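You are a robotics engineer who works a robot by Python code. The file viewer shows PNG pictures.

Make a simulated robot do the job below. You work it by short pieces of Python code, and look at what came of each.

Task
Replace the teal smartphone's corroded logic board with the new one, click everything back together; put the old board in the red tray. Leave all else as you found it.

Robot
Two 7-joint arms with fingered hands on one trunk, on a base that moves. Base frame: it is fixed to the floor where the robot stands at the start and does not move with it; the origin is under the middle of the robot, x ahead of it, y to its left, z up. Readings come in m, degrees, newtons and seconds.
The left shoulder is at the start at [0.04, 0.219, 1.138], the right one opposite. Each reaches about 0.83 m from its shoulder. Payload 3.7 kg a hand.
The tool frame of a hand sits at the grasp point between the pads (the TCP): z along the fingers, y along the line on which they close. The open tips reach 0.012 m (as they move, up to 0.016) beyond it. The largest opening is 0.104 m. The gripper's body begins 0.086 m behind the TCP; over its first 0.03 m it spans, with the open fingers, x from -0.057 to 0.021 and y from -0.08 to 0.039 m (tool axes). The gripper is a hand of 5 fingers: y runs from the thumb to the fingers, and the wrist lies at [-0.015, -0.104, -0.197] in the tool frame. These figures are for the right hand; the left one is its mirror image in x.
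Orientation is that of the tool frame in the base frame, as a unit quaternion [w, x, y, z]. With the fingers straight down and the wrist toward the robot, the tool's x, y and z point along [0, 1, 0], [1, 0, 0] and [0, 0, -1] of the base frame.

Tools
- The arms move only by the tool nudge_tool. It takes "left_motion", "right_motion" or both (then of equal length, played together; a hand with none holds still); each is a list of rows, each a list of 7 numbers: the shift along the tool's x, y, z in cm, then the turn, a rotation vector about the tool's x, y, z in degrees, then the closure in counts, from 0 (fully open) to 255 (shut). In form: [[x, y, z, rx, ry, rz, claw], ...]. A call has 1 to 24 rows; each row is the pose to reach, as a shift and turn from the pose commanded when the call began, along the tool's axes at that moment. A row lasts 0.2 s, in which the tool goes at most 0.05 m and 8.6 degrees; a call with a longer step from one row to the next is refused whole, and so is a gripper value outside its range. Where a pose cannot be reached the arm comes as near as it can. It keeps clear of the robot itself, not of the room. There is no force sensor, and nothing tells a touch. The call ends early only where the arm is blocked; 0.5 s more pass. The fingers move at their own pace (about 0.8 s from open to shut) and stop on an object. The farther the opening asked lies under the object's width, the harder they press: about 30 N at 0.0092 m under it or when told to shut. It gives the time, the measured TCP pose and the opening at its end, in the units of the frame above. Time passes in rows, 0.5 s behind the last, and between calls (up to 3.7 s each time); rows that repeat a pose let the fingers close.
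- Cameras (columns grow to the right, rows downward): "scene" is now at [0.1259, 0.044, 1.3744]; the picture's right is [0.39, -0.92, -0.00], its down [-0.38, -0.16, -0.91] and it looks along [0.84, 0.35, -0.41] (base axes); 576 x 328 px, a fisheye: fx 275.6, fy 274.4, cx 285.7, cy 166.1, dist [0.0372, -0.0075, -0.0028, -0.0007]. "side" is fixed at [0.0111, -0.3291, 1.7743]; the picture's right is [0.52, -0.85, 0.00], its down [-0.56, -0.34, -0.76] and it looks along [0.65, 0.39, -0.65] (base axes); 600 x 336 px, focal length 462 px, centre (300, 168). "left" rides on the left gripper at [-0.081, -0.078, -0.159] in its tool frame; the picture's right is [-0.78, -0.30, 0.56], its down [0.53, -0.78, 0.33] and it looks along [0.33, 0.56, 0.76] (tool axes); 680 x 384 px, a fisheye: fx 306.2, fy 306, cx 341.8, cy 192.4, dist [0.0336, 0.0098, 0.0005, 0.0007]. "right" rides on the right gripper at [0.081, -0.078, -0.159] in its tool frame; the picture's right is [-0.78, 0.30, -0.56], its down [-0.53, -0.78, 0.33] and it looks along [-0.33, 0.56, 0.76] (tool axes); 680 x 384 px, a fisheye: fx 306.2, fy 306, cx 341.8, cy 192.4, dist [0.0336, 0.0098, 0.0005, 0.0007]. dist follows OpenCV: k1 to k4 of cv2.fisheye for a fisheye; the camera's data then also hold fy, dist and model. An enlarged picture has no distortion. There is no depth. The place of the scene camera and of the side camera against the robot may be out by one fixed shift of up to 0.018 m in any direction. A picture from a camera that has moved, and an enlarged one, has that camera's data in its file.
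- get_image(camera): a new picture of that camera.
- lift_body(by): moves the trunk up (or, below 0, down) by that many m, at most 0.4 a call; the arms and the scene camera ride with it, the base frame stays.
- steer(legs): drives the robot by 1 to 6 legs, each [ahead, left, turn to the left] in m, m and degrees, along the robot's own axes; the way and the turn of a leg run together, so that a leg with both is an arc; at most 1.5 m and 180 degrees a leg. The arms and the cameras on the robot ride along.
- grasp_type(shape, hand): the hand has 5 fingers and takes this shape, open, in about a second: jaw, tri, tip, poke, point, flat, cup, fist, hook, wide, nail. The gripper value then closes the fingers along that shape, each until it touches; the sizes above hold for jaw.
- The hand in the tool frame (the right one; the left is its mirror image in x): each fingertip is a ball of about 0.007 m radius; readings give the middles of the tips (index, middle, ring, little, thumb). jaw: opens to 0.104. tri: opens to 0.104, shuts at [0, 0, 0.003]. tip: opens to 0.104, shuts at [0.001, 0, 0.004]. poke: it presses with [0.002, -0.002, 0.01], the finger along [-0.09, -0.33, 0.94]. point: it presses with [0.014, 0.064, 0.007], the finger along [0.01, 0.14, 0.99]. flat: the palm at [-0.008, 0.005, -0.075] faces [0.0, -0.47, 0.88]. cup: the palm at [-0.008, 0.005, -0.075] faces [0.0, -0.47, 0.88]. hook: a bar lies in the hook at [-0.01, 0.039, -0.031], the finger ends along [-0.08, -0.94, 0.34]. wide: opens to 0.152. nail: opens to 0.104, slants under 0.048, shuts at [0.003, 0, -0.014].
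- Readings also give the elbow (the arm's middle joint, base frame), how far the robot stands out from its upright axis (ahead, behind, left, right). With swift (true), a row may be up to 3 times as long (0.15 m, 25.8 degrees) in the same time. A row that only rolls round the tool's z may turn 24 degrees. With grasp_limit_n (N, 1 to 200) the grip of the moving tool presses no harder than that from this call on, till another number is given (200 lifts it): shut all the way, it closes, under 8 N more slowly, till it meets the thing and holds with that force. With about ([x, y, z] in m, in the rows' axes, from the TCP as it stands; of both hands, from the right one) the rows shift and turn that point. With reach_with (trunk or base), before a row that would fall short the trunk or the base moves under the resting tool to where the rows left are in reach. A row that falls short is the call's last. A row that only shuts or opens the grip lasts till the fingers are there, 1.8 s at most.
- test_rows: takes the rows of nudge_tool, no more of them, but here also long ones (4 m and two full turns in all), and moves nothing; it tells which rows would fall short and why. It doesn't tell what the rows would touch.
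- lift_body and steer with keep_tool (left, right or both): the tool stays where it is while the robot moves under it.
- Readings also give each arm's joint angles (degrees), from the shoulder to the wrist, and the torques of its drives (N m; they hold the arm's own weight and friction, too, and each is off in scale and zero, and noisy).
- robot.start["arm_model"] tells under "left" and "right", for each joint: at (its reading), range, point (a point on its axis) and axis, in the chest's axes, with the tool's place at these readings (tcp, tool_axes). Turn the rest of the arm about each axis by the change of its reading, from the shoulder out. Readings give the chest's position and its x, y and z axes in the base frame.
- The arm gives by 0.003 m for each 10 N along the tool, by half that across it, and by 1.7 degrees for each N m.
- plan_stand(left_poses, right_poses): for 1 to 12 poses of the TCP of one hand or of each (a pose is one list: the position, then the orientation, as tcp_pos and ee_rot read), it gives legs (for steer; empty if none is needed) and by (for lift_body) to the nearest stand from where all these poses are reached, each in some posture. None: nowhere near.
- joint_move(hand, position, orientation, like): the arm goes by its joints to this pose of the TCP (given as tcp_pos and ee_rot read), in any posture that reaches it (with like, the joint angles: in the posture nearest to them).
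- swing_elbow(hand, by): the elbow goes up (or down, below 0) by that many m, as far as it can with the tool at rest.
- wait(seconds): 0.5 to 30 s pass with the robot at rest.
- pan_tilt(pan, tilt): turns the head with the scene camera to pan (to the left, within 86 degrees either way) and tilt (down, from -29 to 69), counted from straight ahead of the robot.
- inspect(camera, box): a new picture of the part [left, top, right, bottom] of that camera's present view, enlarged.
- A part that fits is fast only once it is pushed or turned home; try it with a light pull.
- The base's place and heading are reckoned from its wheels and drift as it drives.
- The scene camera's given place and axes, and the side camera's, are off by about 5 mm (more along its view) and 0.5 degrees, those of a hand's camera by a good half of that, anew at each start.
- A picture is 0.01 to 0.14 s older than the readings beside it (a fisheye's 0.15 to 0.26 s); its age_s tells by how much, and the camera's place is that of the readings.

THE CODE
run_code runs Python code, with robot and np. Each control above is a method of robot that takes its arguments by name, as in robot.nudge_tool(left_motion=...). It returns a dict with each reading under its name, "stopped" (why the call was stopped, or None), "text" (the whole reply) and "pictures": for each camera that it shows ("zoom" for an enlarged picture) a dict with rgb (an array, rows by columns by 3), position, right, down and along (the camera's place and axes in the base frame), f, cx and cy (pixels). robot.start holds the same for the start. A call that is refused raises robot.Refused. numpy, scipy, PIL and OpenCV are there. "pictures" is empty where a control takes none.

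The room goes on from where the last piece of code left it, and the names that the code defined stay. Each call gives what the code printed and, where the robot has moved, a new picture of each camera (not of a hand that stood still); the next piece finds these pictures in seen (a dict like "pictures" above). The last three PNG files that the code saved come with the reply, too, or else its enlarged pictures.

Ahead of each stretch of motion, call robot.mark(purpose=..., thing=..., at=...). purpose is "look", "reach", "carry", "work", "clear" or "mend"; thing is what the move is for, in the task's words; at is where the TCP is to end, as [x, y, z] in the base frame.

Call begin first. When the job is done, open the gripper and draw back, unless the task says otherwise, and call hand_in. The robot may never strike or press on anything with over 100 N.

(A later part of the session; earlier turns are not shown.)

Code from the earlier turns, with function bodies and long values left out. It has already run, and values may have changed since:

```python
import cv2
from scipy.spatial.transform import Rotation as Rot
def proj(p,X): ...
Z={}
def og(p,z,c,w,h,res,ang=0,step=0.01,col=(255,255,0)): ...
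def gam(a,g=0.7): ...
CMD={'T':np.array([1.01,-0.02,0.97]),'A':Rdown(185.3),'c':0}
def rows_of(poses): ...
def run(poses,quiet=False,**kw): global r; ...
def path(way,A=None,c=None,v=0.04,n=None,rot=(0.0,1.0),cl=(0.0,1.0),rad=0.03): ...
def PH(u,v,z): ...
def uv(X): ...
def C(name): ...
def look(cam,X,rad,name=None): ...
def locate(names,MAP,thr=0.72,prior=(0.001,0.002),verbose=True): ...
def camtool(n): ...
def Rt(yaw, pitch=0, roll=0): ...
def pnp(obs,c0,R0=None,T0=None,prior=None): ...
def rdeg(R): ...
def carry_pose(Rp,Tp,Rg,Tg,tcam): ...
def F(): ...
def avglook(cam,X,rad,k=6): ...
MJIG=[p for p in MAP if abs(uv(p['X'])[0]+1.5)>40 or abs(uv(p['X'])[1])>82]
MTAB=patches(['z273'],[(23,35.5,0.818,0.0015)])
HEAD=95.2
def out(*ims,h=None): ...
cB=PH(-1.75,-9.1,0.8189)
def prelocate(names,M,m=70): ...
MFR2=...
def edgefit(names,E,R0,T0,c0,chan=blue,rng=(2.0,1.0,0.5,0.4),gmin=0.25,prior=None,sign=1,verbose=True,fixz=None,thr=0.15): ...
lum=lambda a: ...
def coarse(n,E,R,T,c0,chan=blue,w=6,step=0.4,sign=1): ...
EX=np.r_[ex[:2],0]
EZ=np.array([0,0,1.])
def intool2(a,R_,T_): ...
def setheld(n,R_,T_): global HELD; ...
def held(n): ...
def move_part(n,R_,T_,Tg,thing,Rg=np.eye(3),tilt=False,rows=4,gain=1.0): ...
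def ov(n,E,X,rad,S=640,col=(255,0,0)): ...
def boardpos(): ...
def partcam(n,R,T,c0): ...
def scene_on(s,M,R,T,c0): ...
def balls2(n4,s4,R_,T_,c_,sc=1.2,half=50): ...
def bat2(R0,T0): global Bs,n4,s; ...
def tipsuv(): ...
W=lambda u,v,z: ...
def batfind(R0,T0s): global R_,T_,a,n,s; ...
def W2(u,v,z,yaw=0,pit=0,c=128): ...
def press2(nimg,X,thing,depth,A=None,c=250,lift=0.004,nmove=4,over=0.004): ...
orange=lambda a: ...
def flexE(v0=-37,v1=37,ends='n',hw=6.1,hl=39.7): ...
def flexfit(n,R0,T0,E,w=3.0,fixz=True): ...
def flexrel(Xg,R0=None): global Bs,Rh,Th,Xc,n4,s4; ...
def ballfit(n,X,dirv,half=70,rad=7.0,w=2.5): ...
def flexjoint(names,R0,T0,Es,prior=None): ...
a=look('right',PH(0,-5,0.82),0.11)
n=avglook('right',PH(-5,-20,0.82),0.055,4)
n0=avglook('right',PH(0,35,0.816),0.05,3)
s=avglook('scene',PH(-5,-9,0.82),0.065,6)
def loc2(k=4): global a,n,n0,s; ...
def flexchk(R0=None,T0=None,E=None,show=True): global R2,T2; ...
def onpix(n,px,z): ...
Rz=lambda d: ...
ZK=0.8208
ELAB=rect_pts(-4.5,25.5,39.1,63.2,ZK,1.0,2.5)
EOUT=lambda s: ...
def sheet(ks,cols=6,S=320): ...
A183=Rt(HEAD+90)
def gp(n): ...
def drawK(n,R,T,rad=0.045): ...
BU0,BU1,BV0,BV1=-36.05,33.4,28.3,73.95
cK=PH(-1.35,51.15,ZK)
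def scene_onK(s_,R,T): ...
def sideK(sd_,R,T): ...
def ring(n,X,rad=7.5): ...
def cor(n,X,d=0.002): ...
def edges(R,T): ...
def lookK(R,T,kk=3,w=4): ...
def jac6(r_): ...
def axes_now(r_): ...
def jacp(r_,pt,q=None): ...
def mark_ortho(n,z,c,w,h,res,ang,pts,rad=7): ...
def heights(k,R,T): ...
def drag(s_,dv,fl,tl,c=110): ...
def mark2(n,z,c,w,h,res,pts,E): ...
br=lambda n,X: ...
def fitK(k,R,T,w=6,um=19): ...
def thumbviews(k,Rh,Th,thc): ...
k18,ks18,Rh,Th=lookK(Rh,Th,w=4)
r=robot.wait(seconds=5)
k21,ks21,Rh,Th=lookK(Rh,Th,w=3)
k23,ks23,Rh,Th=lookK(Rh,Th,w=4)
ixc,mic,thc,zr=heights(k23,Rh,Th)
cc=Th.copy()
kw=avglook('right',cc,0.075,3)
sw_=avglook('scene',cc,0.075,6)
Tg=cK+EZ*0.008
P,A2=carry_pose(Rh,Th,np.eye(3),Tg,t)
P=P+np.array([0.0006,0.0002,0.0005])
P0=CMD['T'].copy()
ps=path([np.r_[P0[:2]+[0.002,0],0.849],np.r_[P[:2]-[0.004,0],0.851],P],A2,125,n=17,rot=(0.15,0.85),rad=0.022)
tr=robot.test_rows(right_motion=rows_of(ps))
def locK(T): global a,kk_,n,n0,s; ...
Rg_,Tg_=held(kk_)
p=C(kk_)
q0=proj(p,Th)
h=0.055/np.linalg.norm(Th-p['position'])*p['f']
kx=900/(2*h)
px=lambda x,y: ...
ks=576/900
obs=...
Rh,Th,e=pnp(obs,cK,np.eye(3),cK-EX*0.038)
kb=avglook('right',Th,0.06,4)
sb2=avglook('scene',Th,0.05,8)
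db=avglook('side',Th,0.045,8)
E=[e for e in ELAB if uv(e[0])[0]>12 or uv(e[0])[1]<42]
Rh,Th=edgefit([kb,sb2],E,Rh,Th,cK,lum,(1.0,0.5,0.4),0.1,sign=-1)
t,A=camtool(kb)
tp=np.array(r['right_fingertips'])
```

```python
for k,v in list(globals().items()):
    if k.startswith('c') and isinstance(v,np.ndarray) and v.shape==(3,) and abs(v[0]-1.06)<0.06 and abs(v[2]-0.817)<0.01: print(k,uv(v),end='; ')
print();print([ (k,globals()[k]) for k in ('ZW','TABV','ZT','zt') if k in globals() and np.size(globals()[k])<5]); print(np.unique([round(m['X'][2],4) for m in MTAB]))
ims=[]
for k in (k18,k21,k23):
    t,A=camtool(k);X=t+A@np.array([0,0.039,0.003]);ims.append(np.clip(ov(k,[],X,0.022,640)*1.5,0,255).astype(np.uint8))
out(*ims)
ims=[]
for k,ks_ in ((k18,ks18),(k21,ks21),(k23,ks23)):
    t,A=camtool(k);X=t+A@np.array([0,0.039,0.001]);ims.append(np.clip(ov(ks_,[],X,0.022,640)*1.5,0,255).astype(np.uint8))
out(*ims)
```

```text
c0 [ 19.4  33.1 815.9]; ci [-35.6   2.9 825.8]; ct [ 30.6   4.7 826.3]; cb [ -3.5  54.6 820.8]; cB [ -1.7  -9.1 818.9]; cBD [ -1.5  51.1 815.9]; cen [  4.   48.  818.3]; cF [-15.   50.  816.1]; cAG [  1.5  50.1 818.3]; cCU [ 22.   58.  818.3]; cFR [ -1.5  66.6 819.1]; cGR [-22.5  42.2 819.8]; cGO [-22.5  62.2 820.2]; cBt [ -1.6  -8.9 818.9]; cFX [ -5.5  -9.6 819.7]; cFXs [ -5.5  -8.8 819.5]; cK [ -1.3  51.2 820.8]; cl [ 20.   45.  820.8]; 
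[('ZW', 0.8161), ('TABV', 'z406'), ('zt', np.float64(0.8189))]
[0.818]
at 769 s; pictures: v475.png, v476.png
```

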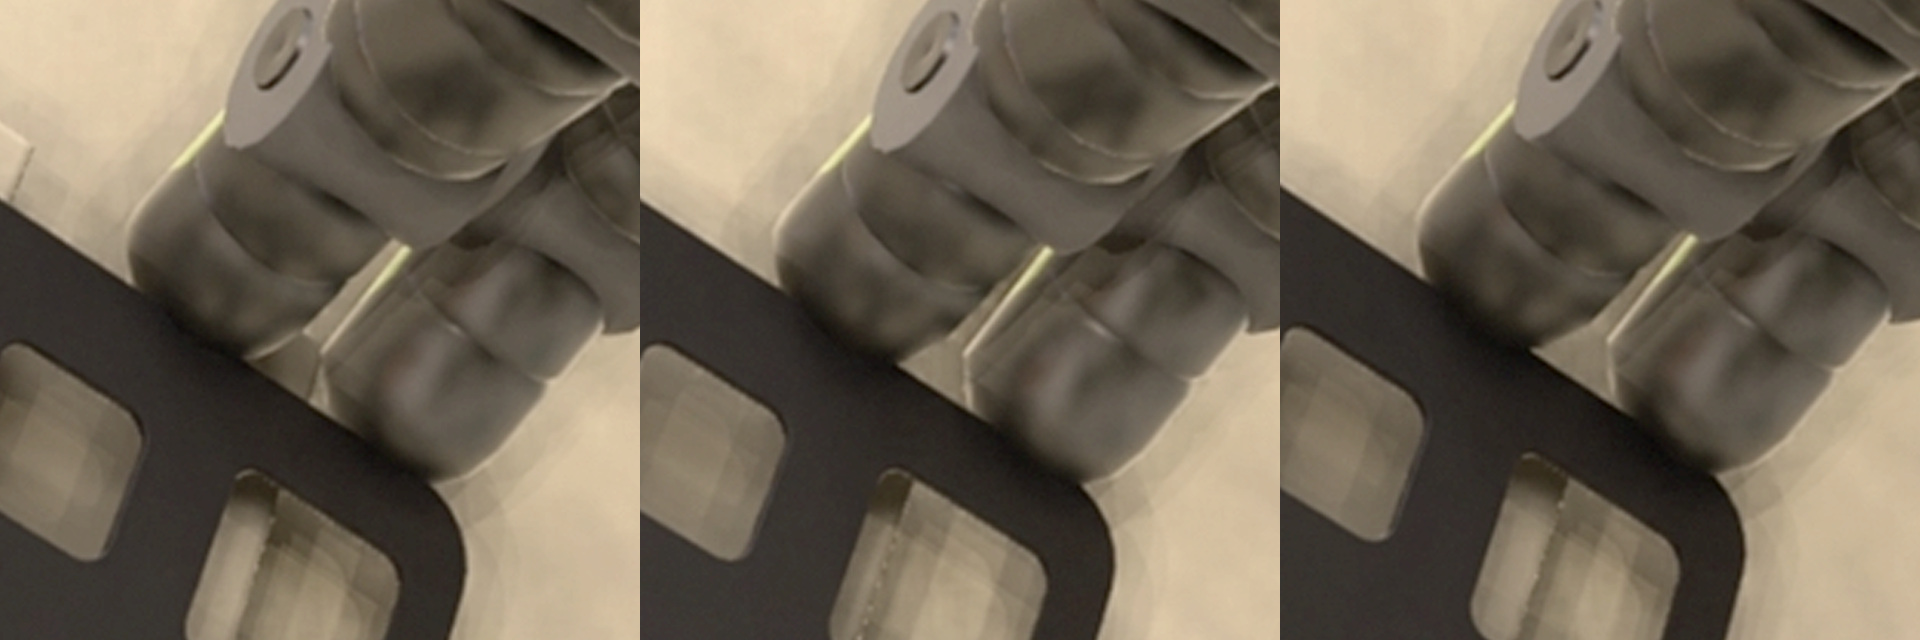

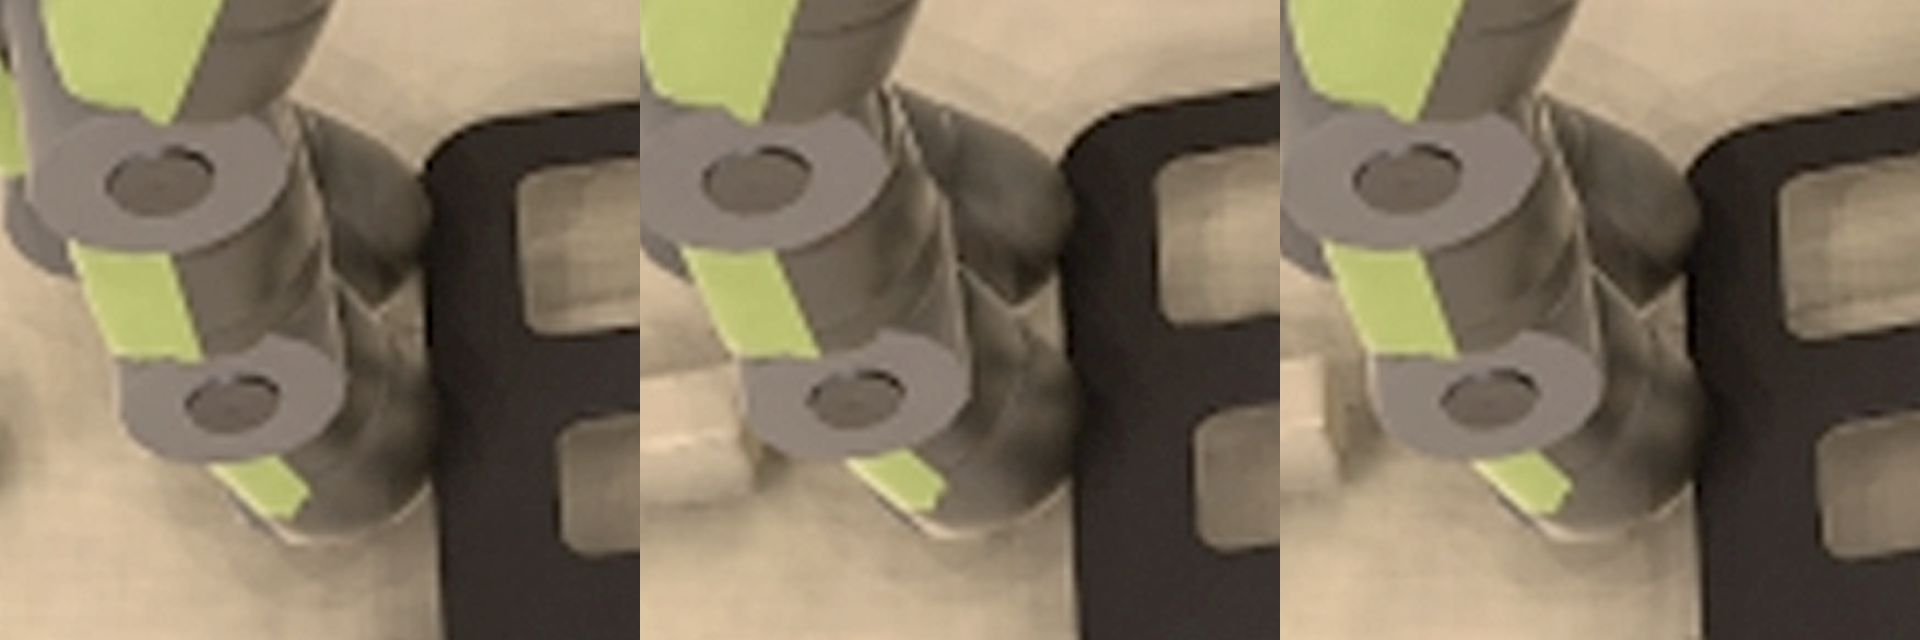

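```python
t,A=camtool(kb);print('cmd-t',(CMD['T']-t)*1000,rdeg(CMD['A']@A.T))
def grip_pose(k,R,T,x,y,z,uz):
    t,A=camtool(k);Ag=R@Rt(HEAD+90,np.degrees(uz));tg=T-Ag@np.array([x,y,z])/1000;D=Ag@A.T
    return CMD['T']+(tg-t),D@CMD['A']
P,A2=grip_pose(kb,Rh,Th,3.0,-0.2,0.55+6.5,-0.0125);print(P,rdeg(A2@A183.T))
P0=CMD['T'].copy();Nn=Rh@EZ
ps=path([P0+EZ*0.011-EX*0.003,P+Nn*0.008,P],A2,76,n=8,rot=(0.1,0.8),cl=(0.15,0.6),rad=0.008)
for Tq,Aq,cq in ps:
    y=(33.5+(125-cq)/49*10.5)/1000
    print([np.round(uv(cK+Rh.T@(Tq-(CMD['T']-t)+Aq@np.array([0,yy,0.0015])-Th))-[0,0,ZK*1000],1)[[0,2]].tolist() for yy in(y,-y)],end=' ')
tr=robot.test_rows(right_motion=rows_of(ps));print(tr['text'][:100])
```

```text
cmd-t [ 2.5549 -1.997  -0.538 ] [ 0.1 -0.   0.2]
[1.0266 0.1211 0.8259] [  2.4 -11.7  -0.9]
[[1.4, 12.5], [66.3, -4.2]] [[-1.7, 17.8], [68.1, 1.9]] [[-11.6, 19.9], [64.8, 6.8]] [[-23.9, 17.9], [58.9, 9.0]] [[-35.5, 15.7], [52.4, 11.3]] [[-43.4, 13.2], [44.6, 11.9]] [[-45.5, 8.3], [42.5, 7.2]] [[-45.5, 6.1], [42.5, 5.0]] every row is in reach
right fingertips at the last pose, as now bent (base frame): [[0.994, 0.111, 0
at 769 s; pictures: scene, side
```

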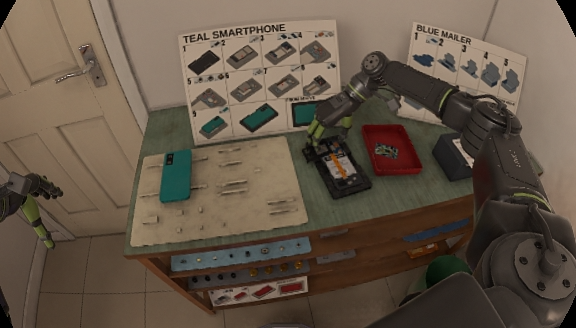

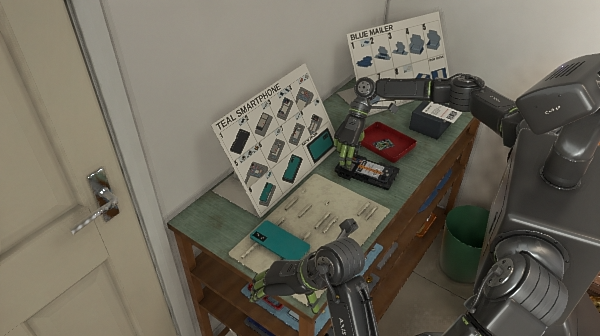

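```python
robot.mark(purpose='mend',thing='bracket',at=[float(x) for x in P])
Rb,Tb=Rh.copy(),Th.copy()
run(ps);F()
def seeK(R,T,w=3,prior=2.0):
    locK(T);scene_on(s,MJIG+MFR2,np.eye(3),cB,cB)
    R,T=edgefit([kk_],ELAB,R,coarse(kk_,ELAB,R,T,cK,lum,w,0.4,-1),cK,lum,(0.8,0.5,0.4),0.1,sign=-1,prior=prior);intool2(kk_,R,T)
    R2,T2=edgefit([kk_,s],ELAB,R,T,cK,lum,(0.8,0.5,0.4),0.1,sign=-1)
    return R,T,R2,T2
Rh,Th,R2,T2=seeK(Rb,Tb);ixc,mic,thc,_=heights(kk_,Rh,Th);print(uv(ixc),uv(mic),uv(thc))
out(drawK(kk_,Rh,Th,0.055),ov(s,ring(s,thc)+ring(s,ixc,7),Th,0.06,900))
```

```text
t 771.2 stop None tcp [1.025  0.1203 0.8259] err mm [-1.6 -0.8  0. ] deg [-0.05  0.49 -0.03] w 0.0709 
  tips [0.0085, 0.0441, 0.0037] [-0.0088, 0.0424, 0.0038] [0.0006, -0.0446, 0.0032] 
  q [74.7, 52.7, -83.8, 76.6, 105.3, -68.9, -68.6] tau [11.58, 3.53, 6.98, 0.93, 0.4, 0.19, -0.07] chest [0.7901, -0.4223, 1.1375]
  F [0.2 0.9 1. ]
locate right 24 patches; offset [ 1.82  0.74  0.18 -0.47  0.77 -0.41] median res 0.44
scene on 25 [0.08 0.05 0.  ] [0.24 0.37 0.  ]
edgefit 92 pts, inl 92 centre [-36.4  51.1 820.2] moved [-35.1  -0.1  -0.6] rot [  1.9 -12.   -1.1] res 0.004
centre in tool [ 3.05 -1.01  6.73] u axis [ 0.002 -1.    -0.009] v axis [-1.    -0.002  0.008]
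edgefit 184 pts, inl 164 centre [-36.6  51.6 819.1] moved [-35.3   0.4  -1.7] rot [  2.7 -11.7  -0.8] res 0.032
over rail 7.5 8.4 thumb over mat 11.8 true in part [-44.8  44.7   5.4] [-43.2  61.8   5.4] [42.8 52.5  5.5]
[-80.1  45.5 816.3] [-78.3  62.5 817.2] [  5.7  51.3 834.8]
at 771 s; pictures: scene, right, side, v477.png
```

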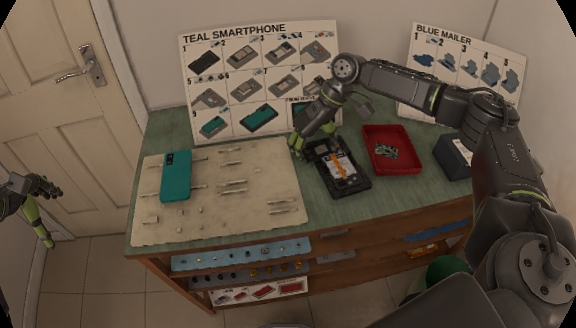

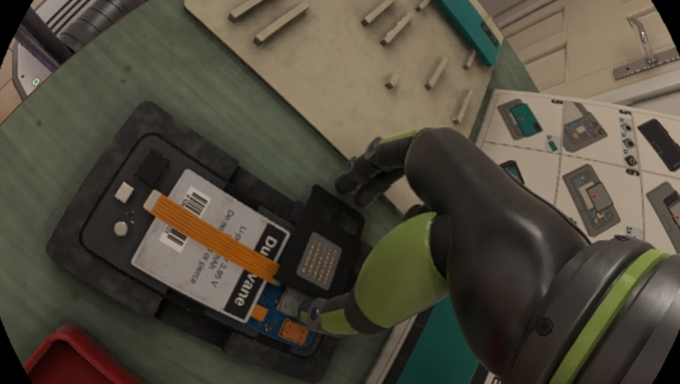

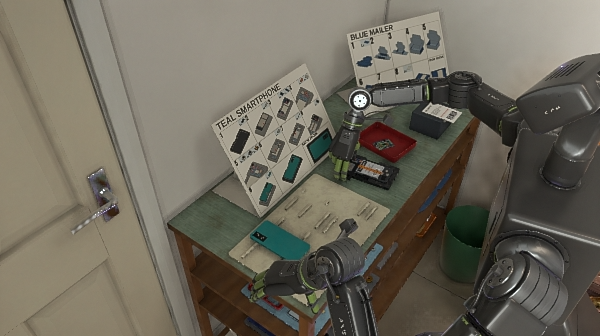

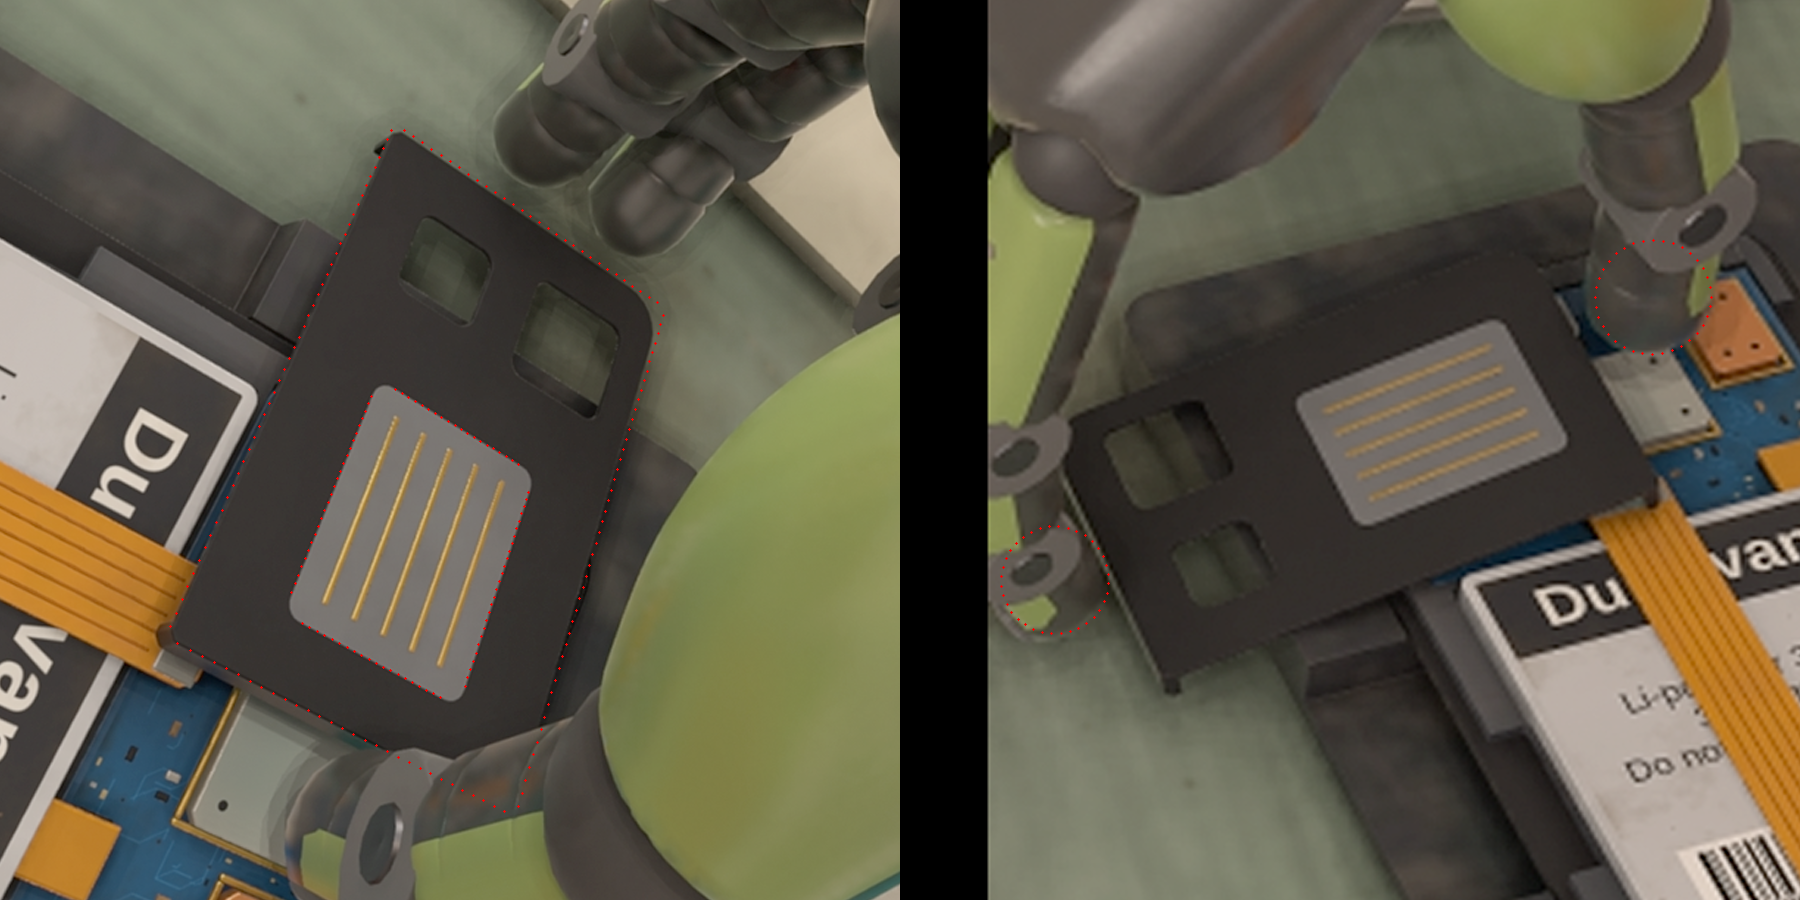

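```python
Nn=R2@EZ;P0=CMD['T'].copy();A0=CMD['A'].copy();P=P0-Nn*0.0067+(R2@EX)*0.0004
robot.mark(purpose='reach',thing='bracket',at=[float(x) for x in P])
run([(P0+(P-P0)*f,A0,76) for f in(0.3,0.7,0.93,1)]);F()
Rh,Th,R2,T2=seeK(Rh,Th);ixc,mic,thc,_=heights(kk_,Rh,Th);print(uv(ixc),uv(mic),uv(thc))
s2=avglook('scene',Th,0.058,6)
out(drawK(kk_,Rh,Th,0.055),ov(s2,ring(s2,thc)+ring(s2,ixc,7),Th,0.06,900))
```

```text
t 772.4 stop None tcp [1.0261 0.1218 0.8208] err mm [-2.2  0.3  1.4] deg [-0.06  0.65 -0.02] w 0.0709 
  tips [0.0085, 0.0441, 0.0037] [-0.0088, 0.0424, 0.0038] [0.0006, -0.0446, 0.0032] 
  q [74.8, 52.6, -85.2, 75.7, 106.3, -67.7, -69.7] tau [10.54, 2.43, 5.93, 0.58, 0.13, 0.07, -0.07] chest [0.7897, -0.4232, 1.1389]
  F [ 0.5  0.9 -1.9]
locate right 26 patches; offset [ 1.72 -0.19  0.43 -2.21  1.98 -0.62] median res 0.50
scene on 24 [ 0.07 -0.    0.  ] [0.28 0.31 0.  ]
edgefit 92 pts, inl 92 centre [-36.1  50.9 820.1] moved [-34.8  -0.3  -0.7] rot [  1.8 -12.1  -1.6] res 0.003
centre in tool [ 3.06 -0.05  0.27] u axis [ 0.01  -1.    -0.014] v axis [-1.    -0.01   0.013]
edgefit 184 pts, inl 168 centre [-36.2  51.2 819.4] moved [-34.9   0.   -1.4] rot [  2.3 -11.9  -1.4] res 0.033
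over rail 1.5 2.4 thumb over mat 5.5 true in part [-43.9  44.4  -0.9] [-42.4  61.5  -0.8] [43.7 52.9 -1.2]
[-77.6  45.6 810.1] [-75.8  62.6 811.1] [  8.2  51.3 828.4]
at 772 s; pictures: scene, right, side, v478.png
```

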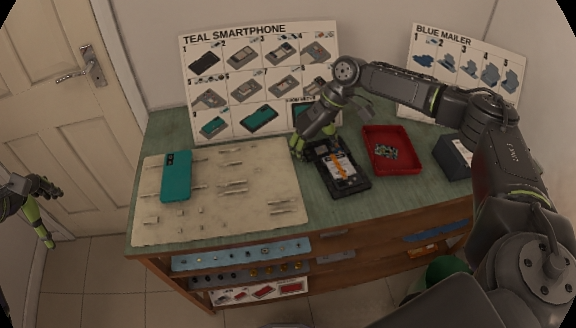

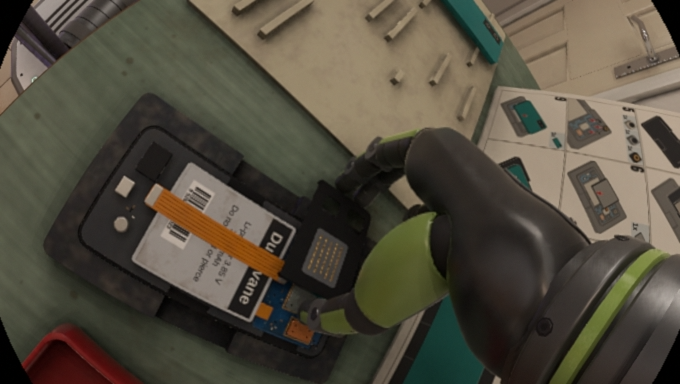

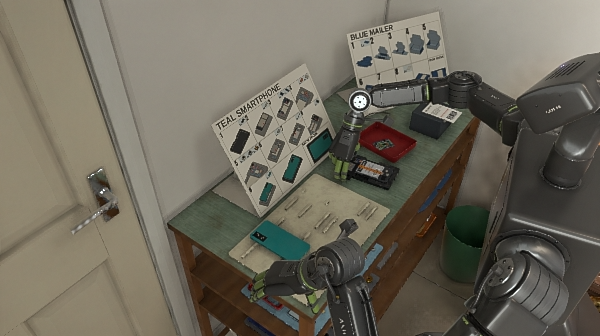

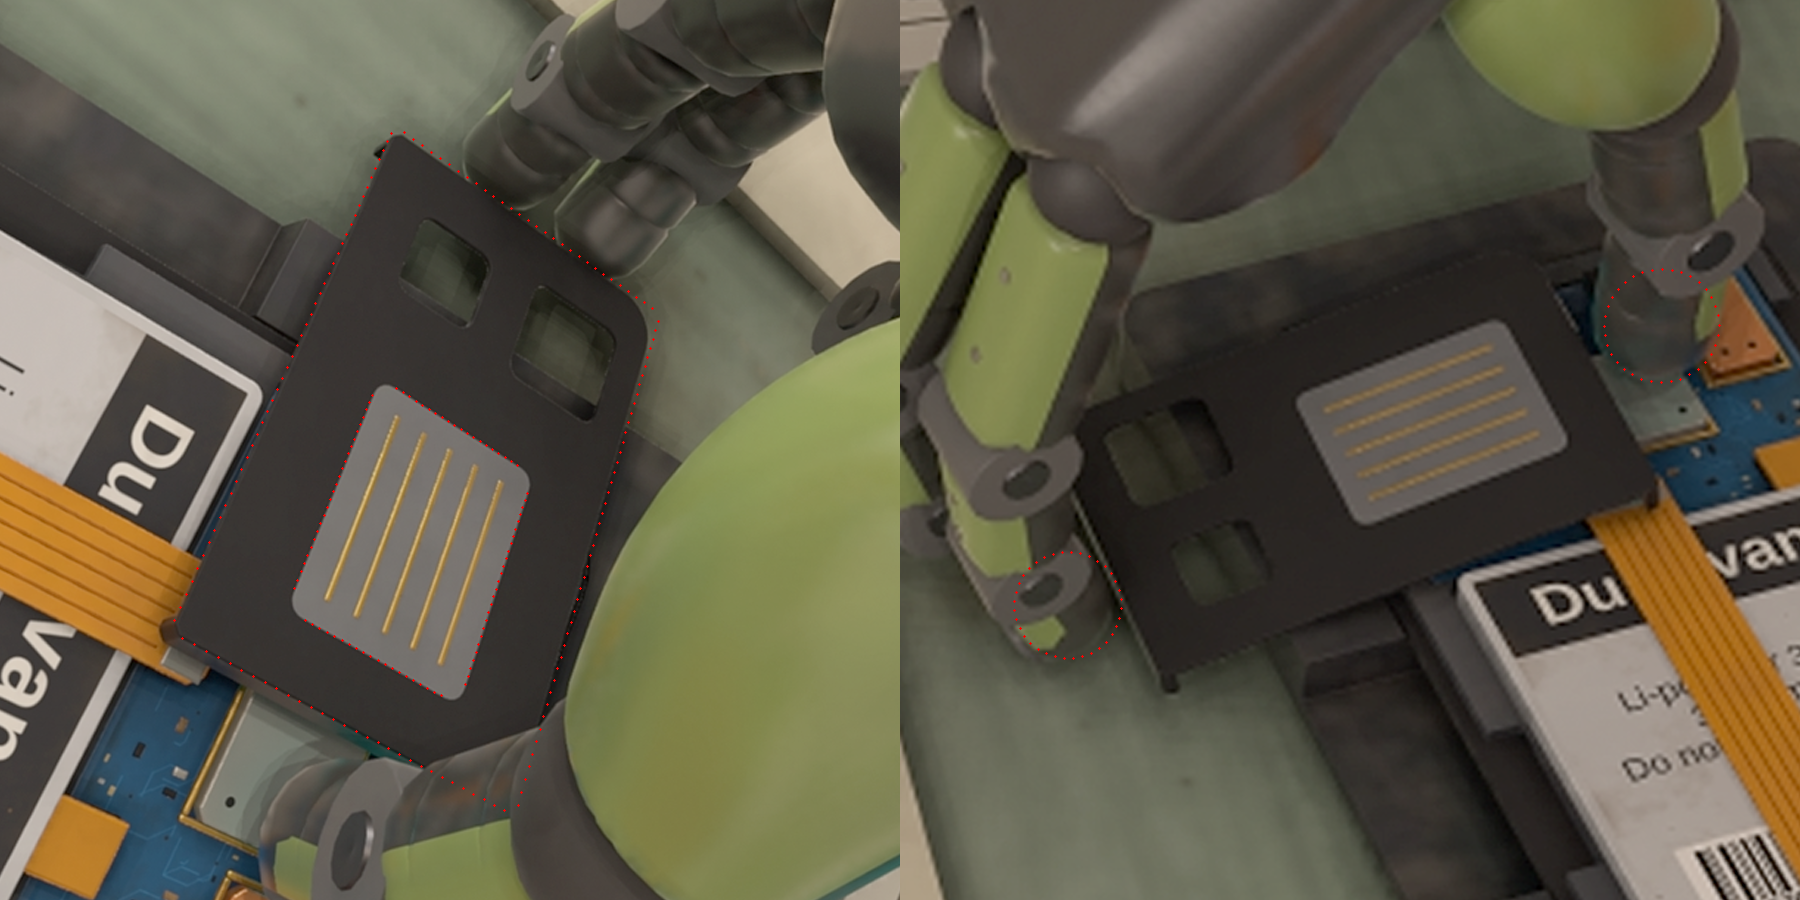

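```python
P=CMD['T'].copy();A0=CMD['A'].copy()
robot.mark(purpose='reach',thing='bracket',at=[float(x) for x in P])
run([(P,A0,90),(P,A0,105),(P,A0,125),(P,A0,125)],grasp_limit_n=6);F()
Rh,Th,R2,T2=seeK(Rh,Th);ixc,mic,thc,_=heights(kk_,Rh,Th);print(uv(ixc),uv(mic),uv(thc))
s2=avglook('scene',Th,0.058,6)
out(drawK(kk_,Rh,Th,0.055),ov(s2,ring(s2,thc)+ring(s2,ixc,7),Th,0.06,900))
```

```text
t 773.6 stop None tcp [1.026  0.1216 0.8207] err mm [-2.3  0.1  1.3] deg [-0.13  0.25 -0.04] w 0.0654 
  tips [0.0094, 0.0413, 0.0044] [-0.0076, 0.0407, 0.0039] [0.0002, -0.0397, 0.0025] 
  q [74.8, 52.4, -85.3, 75.7, 106.2, -67.9, -69.4] tau [10.84, 2.67, 5.7, 1.06, 0.02, 0.02, -0.04] chest [0.7896, -0.4232, 1.1389]
  F [ 1.   0.7 -1.9]
locate right 26 patches; offset [ 2.92 -1.39  1.1  -0.55  0.11 -0.88] median res 0.50
scene on 23 [ 0.07 -0.04  0.  ] [0.24 0.25 0.  ]
edgefit 92 pts, inl 92 centre [-35.7  50.5 820. ] moved [-34.4  -0.7  -0.8] rot [  1.5 -12.3  -1.6] res 0.005
centre in tool [ 3.31 -0.83  0.1 ] u axis [ 0.01  -1.    -0.012] v axis [-1.    -0.01   0.013]
edgefit 184 pts, inl 164 centre [-35.8  50.7 819.5] moved [-34.5  -0.5  -1.3] rot [  1.9 -12.1  -1.5] res 0.021
over rail 0.9 2.2 thumb over mat 5.0 true in part [-41.9  43.8  -1.9] [-41.5  60.6  -1.2] [38.1 53.5 -0.5]
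[-75.1  44.5 809.4] [-74.5  61.2 810.6] [  2.9  51.6 828. ]
at 774 s; pictures: scene, right, side, v479.png
```

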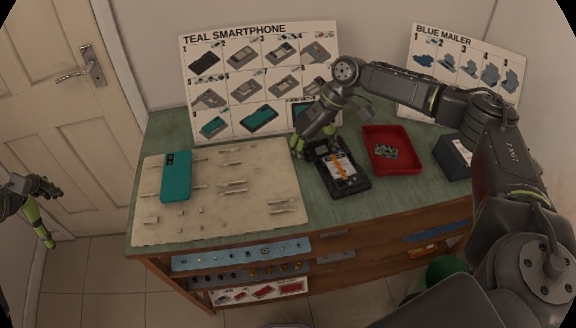

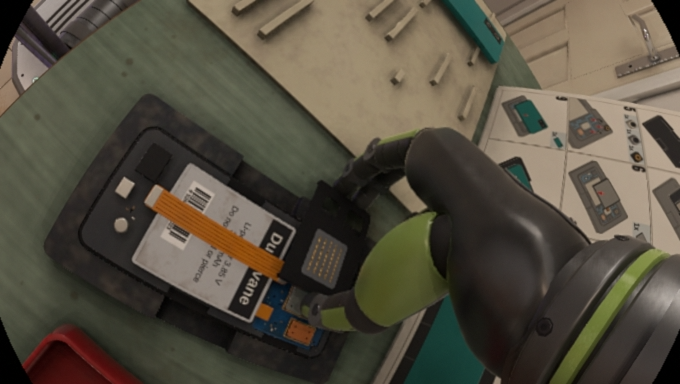

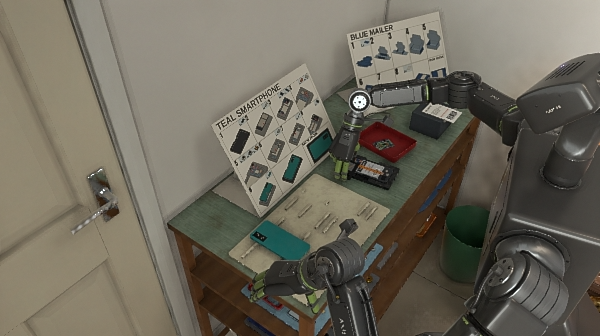

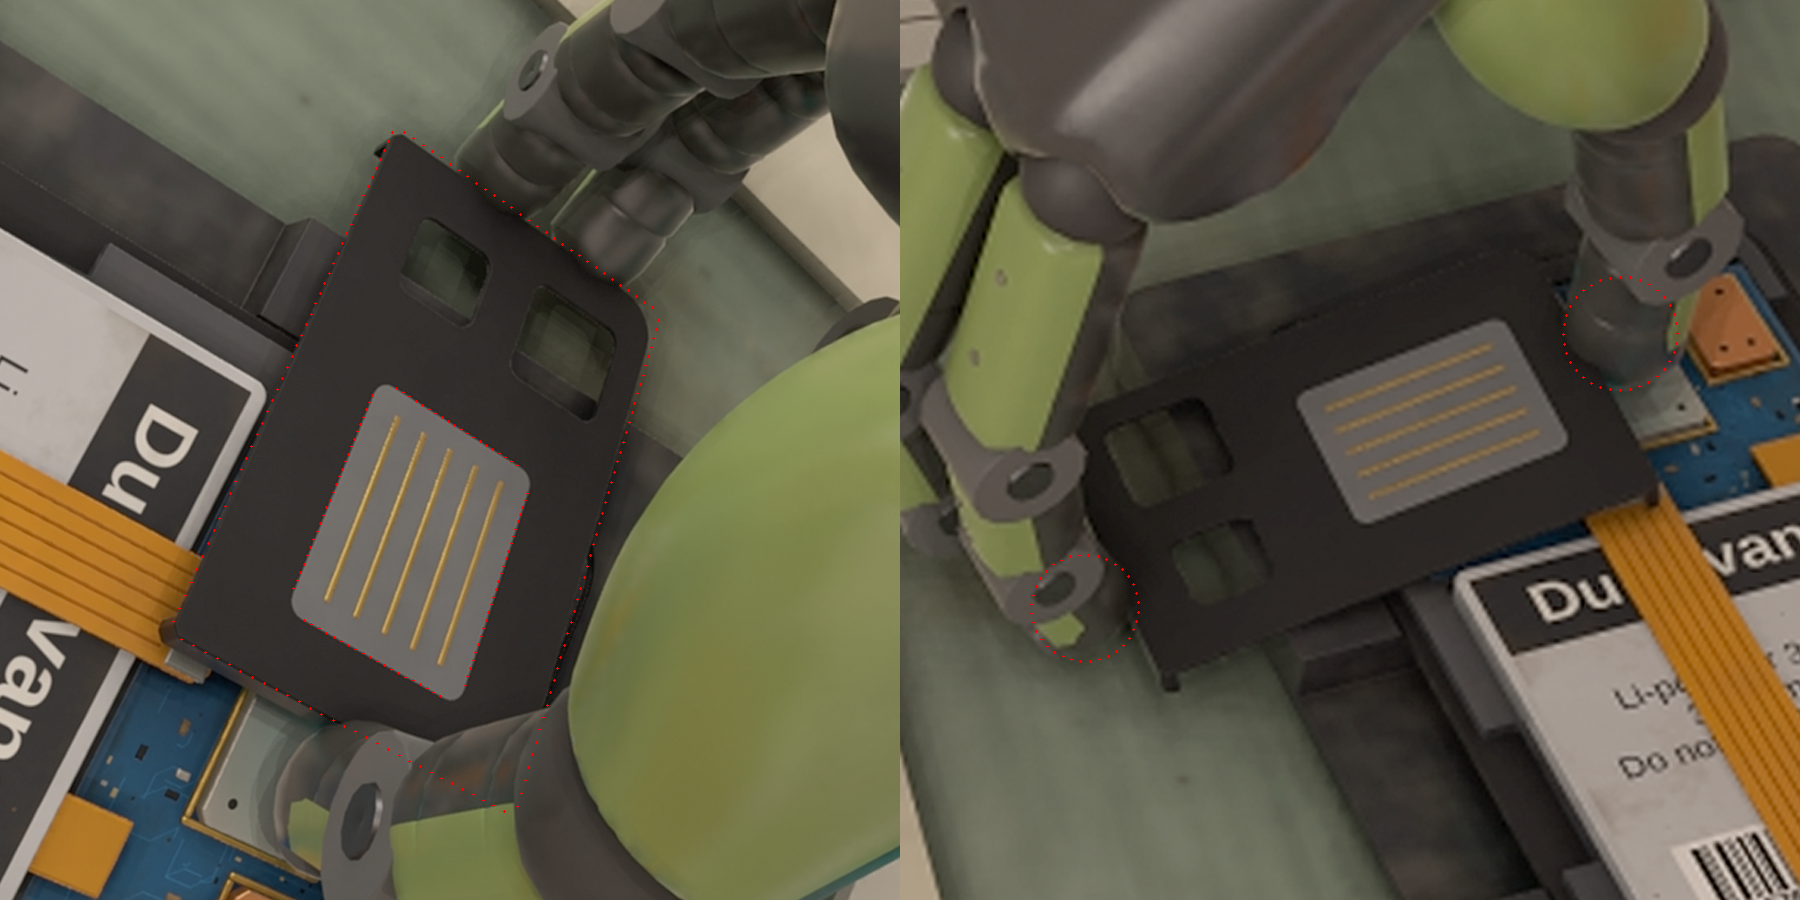

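```python
setheld(kk_,Rh,Th);t,A=camtool(kk_);R0_,T0_=Rh.copy(),Th.copy();w0=Rot.from_matrix(R0_).as_rotvec();u0=uv(T0_)
ps=[]
for f_,u_,z_ in ((0.95,-35.8,821.6),(0.82,-36,824.5),(0.6,-35.3,827.7),(0.36,-33,830.2),(0.16,-28.5,832),(0.04,-22,832.8),(0,-14.5,832.8),(0,-8,832.3),(0,-3.3,831.3),(0,-1.2,830.3)):
    Rg=Rot.from_rotvec(w0*f_).as_matrix();Tg=PH(u_,51.1+(u0[1]-51.1)*f_,z_/1000);P,A2=carry_pose(R0_,T0_,Rg,Tg,t);ps.append((P,A2,125))
robot.mark(purpose='carry',thing='bracket',at=[float(x) for x in ps[-1][0]])
run(ps);F()
locK(Tg);Rg_,Tg_=held(kk_);scene_on(s,MJIG+MFR2,np.eye(3),cB,cB)
s2=avglook('scene',Tg,0.058,6)
out(drawK(kk_,Rg_,Tg_,0.055),ov(s2,[],Tg,0.06,900))
```

```text
t 777.1 stop None tcp [1.0609 0.1231 0.8294] err mm [-1.7 -1.  -0.4] deg [-0.05  0.09  0.22] w 0.0653 
  tips [0.008, 0.0412, 0.0042] [-0.0083, 0.0402, 0.0033] [0.0007, -0.0413, 0.003] 
  q [70.1, 54.3, -77.8, 64.1, 119.5, -75.2, -86.5] tau [12.35, 3.54, 6.75, 1.22, 0.52, -0.07, 0.03] chest [0.79, -0.4229, 1.1388]
  F [ 0.4 -0.3  1.7]
locate right 29 patches; offset [ 2.12 -1.33  1.17 -0.61  0.54 -3.73] median res 0.58
scene on 20 [0.15 0.02 0.  ] [0.41 0.41 0.  ]
at 777 s; pictures: scene, right, side, v480.png
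```

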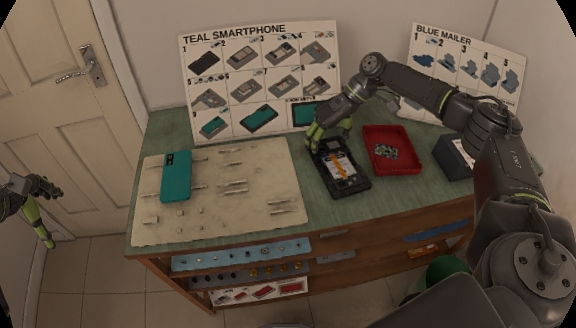

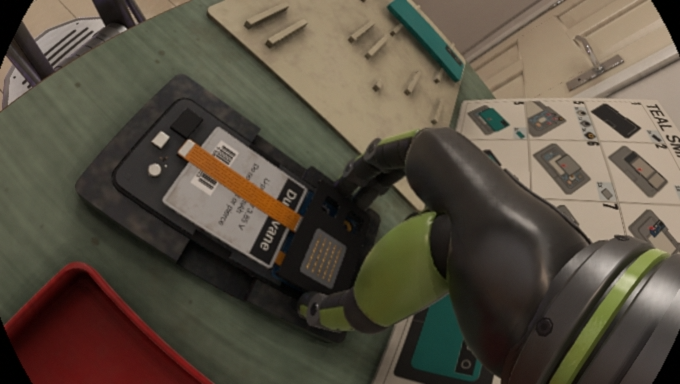

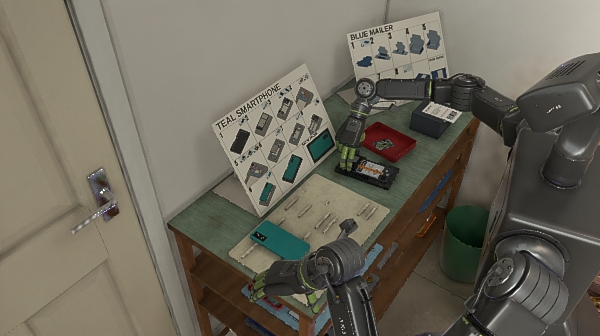

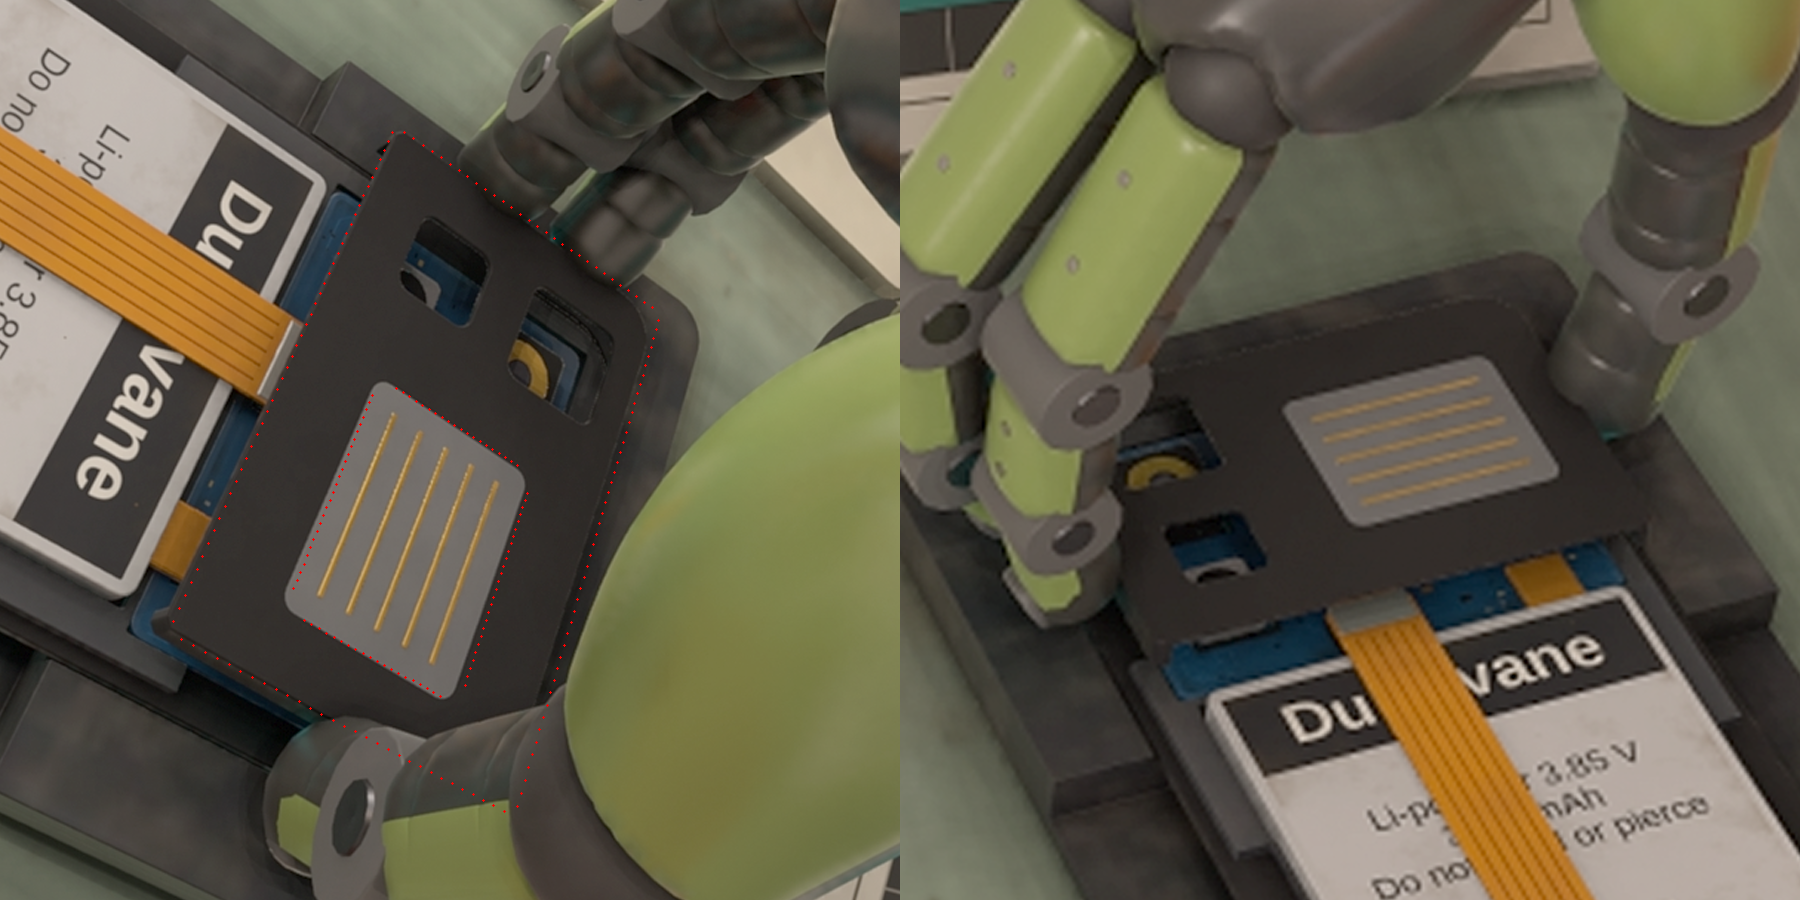

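```python
Rh,Th=edgefit([kk_],ELAB,Rg_,coarse(kk_,ELAB,Rg_,Tg_,cK,lum,3,0.4,-1),cK,lum,(1.2,0.8,0.5,0.4),0.1,sign=-1);intool2(kk_,Rh,Th)
R2,T2=edgefit([kk_,s2],ELAB,Rh,Th,cK,lum,(0.8,0.5,0.4),0.1,sign=-1)
ixc,mic,thc,_=heights(kk_,Rh,Th);print(uv(ixc),uv(mic),uv(thc))
t,A=camtool(kk_);print('cmd-t',(CMD['T']-t)*1000)
out(og(gp(kk_),0.8202,PH(-20,52,0.82),0.04,0.045,0.00006,HEAD,0.005),og(gp(s2),0.8202,PH(-20,52,0.82),0.04,0.045,0.00006,HEAD,0.005))
```

```text
edgefit 92 pts, inl 92 centre [ -2.2  51.3 829.6] moved [-0.9  0.1  8.8] rot [-0.7 -0.2 -0.8] res 0.004
centre in tool [ 3.81 -0.9   0.21] u axis [ 0.029 -1.    -0.011] v axis [-0.999 -0.029  0.027]
edgefit 156 pts, inl 113 centre [ -2.6  51.7 828.8] moved [-1.3  0.5  8. ] rot [-0.2  0.1 -0.8] res 0.034
over rail 2.8 3.9 thumb over mat 3.6 true in part [-41.8  44.9  -1.7] [-41.3  61.1  -0.4] [39.5 54.3 -0.8]
[-42.8  45.7 827.8] [-42.   61.8 828.9] [ 38.7  53.9 828.9]
cmd-t [ 3.7914 -1.9861 -0.0361]
at 777 s; pictures: v481.png
```

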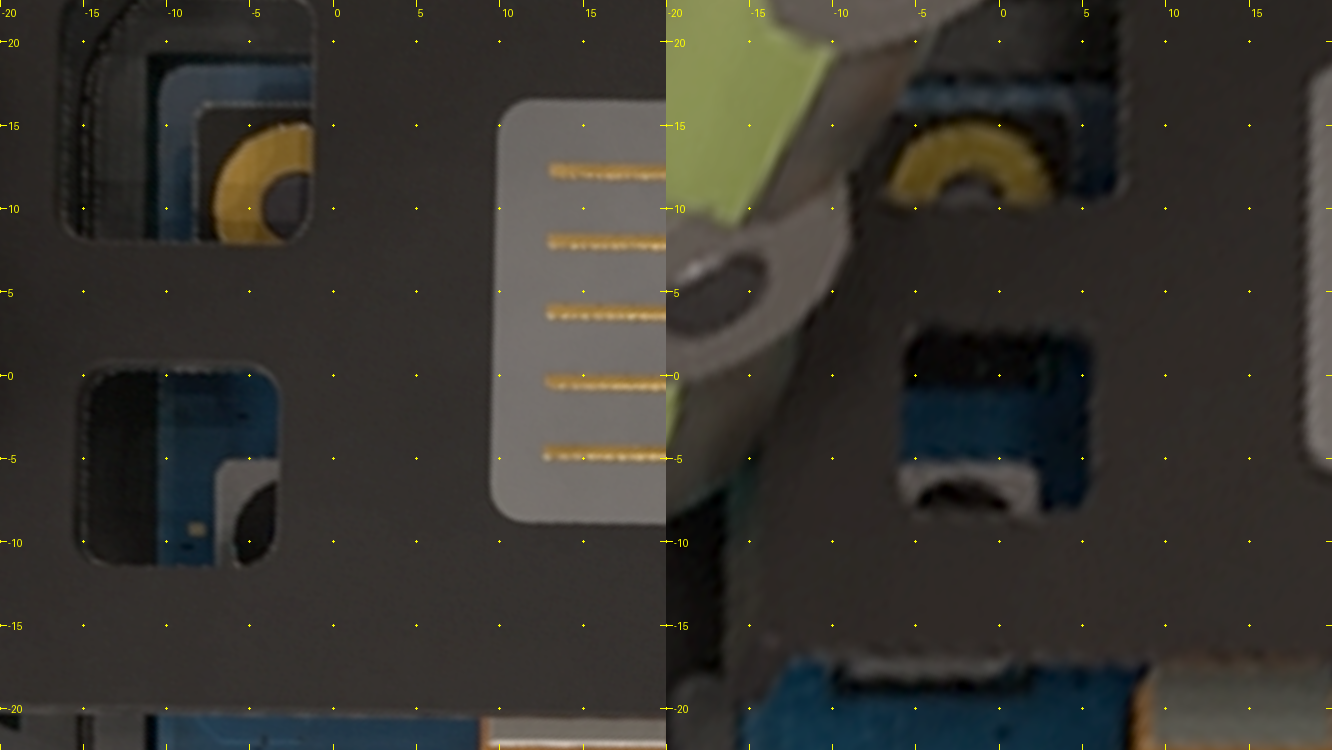

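```python
SEATM=PH(-1.2,51.05,0.8212);RSEAT=Rot.from_rotvec(np.radians([-0.2,0.15,-0.1])).as_matrix()
setheld(kk_,Rh,Th);move_part(kk_,Rh,Th,SEATM+EZ*0.004,'bracket',Rg=RSEAT,tilt=True,rows=4);F()
def seeH():
    global s2
    locK(cK+EZ*0.004);scene_on(s,MJIG+MFR2,np.eye(3),cB,cB);Rg_,Tg_=held(kk_);s2=avglook('scene',Tg_,0.058,6)
    R,T=edgefit([kk_],ELAB,Rg_,coarse(kk_,ELAB,Rg_,Tg_,cK,lum,3,0.4,-1),cK,lum,(1.2,0.8,0.5,0.4),0.1,sign=-1);intool2(kk_,R,T)
    R2,T2=edgefit([kk_,s2],ELAB,R,T,cK,lum,(0.8,0.5,0.4),0.1,sign=-1);heights(kk_,R,T)
    print('off seat (mono)',np.round(uv(T)-uv(SEATM),2),rdeg(R@RSEAT.T))
    out(drawK(kk_,R,T,0.055),ov(s2,[],T,0.06,900));return R,T,R2,T2
Rh,Th,R2,T2=seeH()
```

```text
t 778.2 stop None tcp [1.0623 0.1233 0.8255] err mm [-1.4 -0.6  0. ] deg [-0.05  0.09 -0.19] w 0.0654 
  tips [0.008, 0.0412, 0.0042] [-0.0077, 0.0406, 0.0045] [0.0002, -0.0398, 0.0033] 
  q [69.3, 54.3, -77.5, 63.6, 119.7, -74.9, -88.1] tau [11.96, 4.16, 6.25, 1.54, 0.47, 0.05, 0.03] chest [0.79, -0.4229, 1.1388]
  F [0.1 0.  0.5]
locate right 29 patches; offset [ 3.33 -0.33  0.75  0.13 -1.3  -1.99] median res 0.70
scene on 20 [0.06 0.06 0.  ] [0.24 0.24 0.  ]
edgefit 92 pts, inl 92 centre [ -1.   51.4 826.7] moved [0.3 0.2 5.9] rot [-0.2  0.2  0.5] res 0.005
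centre in tool [ 3.22 -0.89  0.13] u axis [ 0.013 -1.    -0.011] v axis [-1.    -0.014  0.028]
edgefit 146 pts, inl 112 centre [ -1.3  51.7 826.1] moved [0.  0.5 5.3] rot [0.2 0.4 0.5] res 0.027
over rail 2.7 2.7 thumb over mat 3.2 true in part [-41.9  45.   -1.7] [-41.5  60.5  -1.7] [38.1 53.6 -1.2]
off seat (mono) [0.2 0.3 5.5] [-0.   0.1  0.6]
at 778 s; pictures: scene, right, side, v482.png
```

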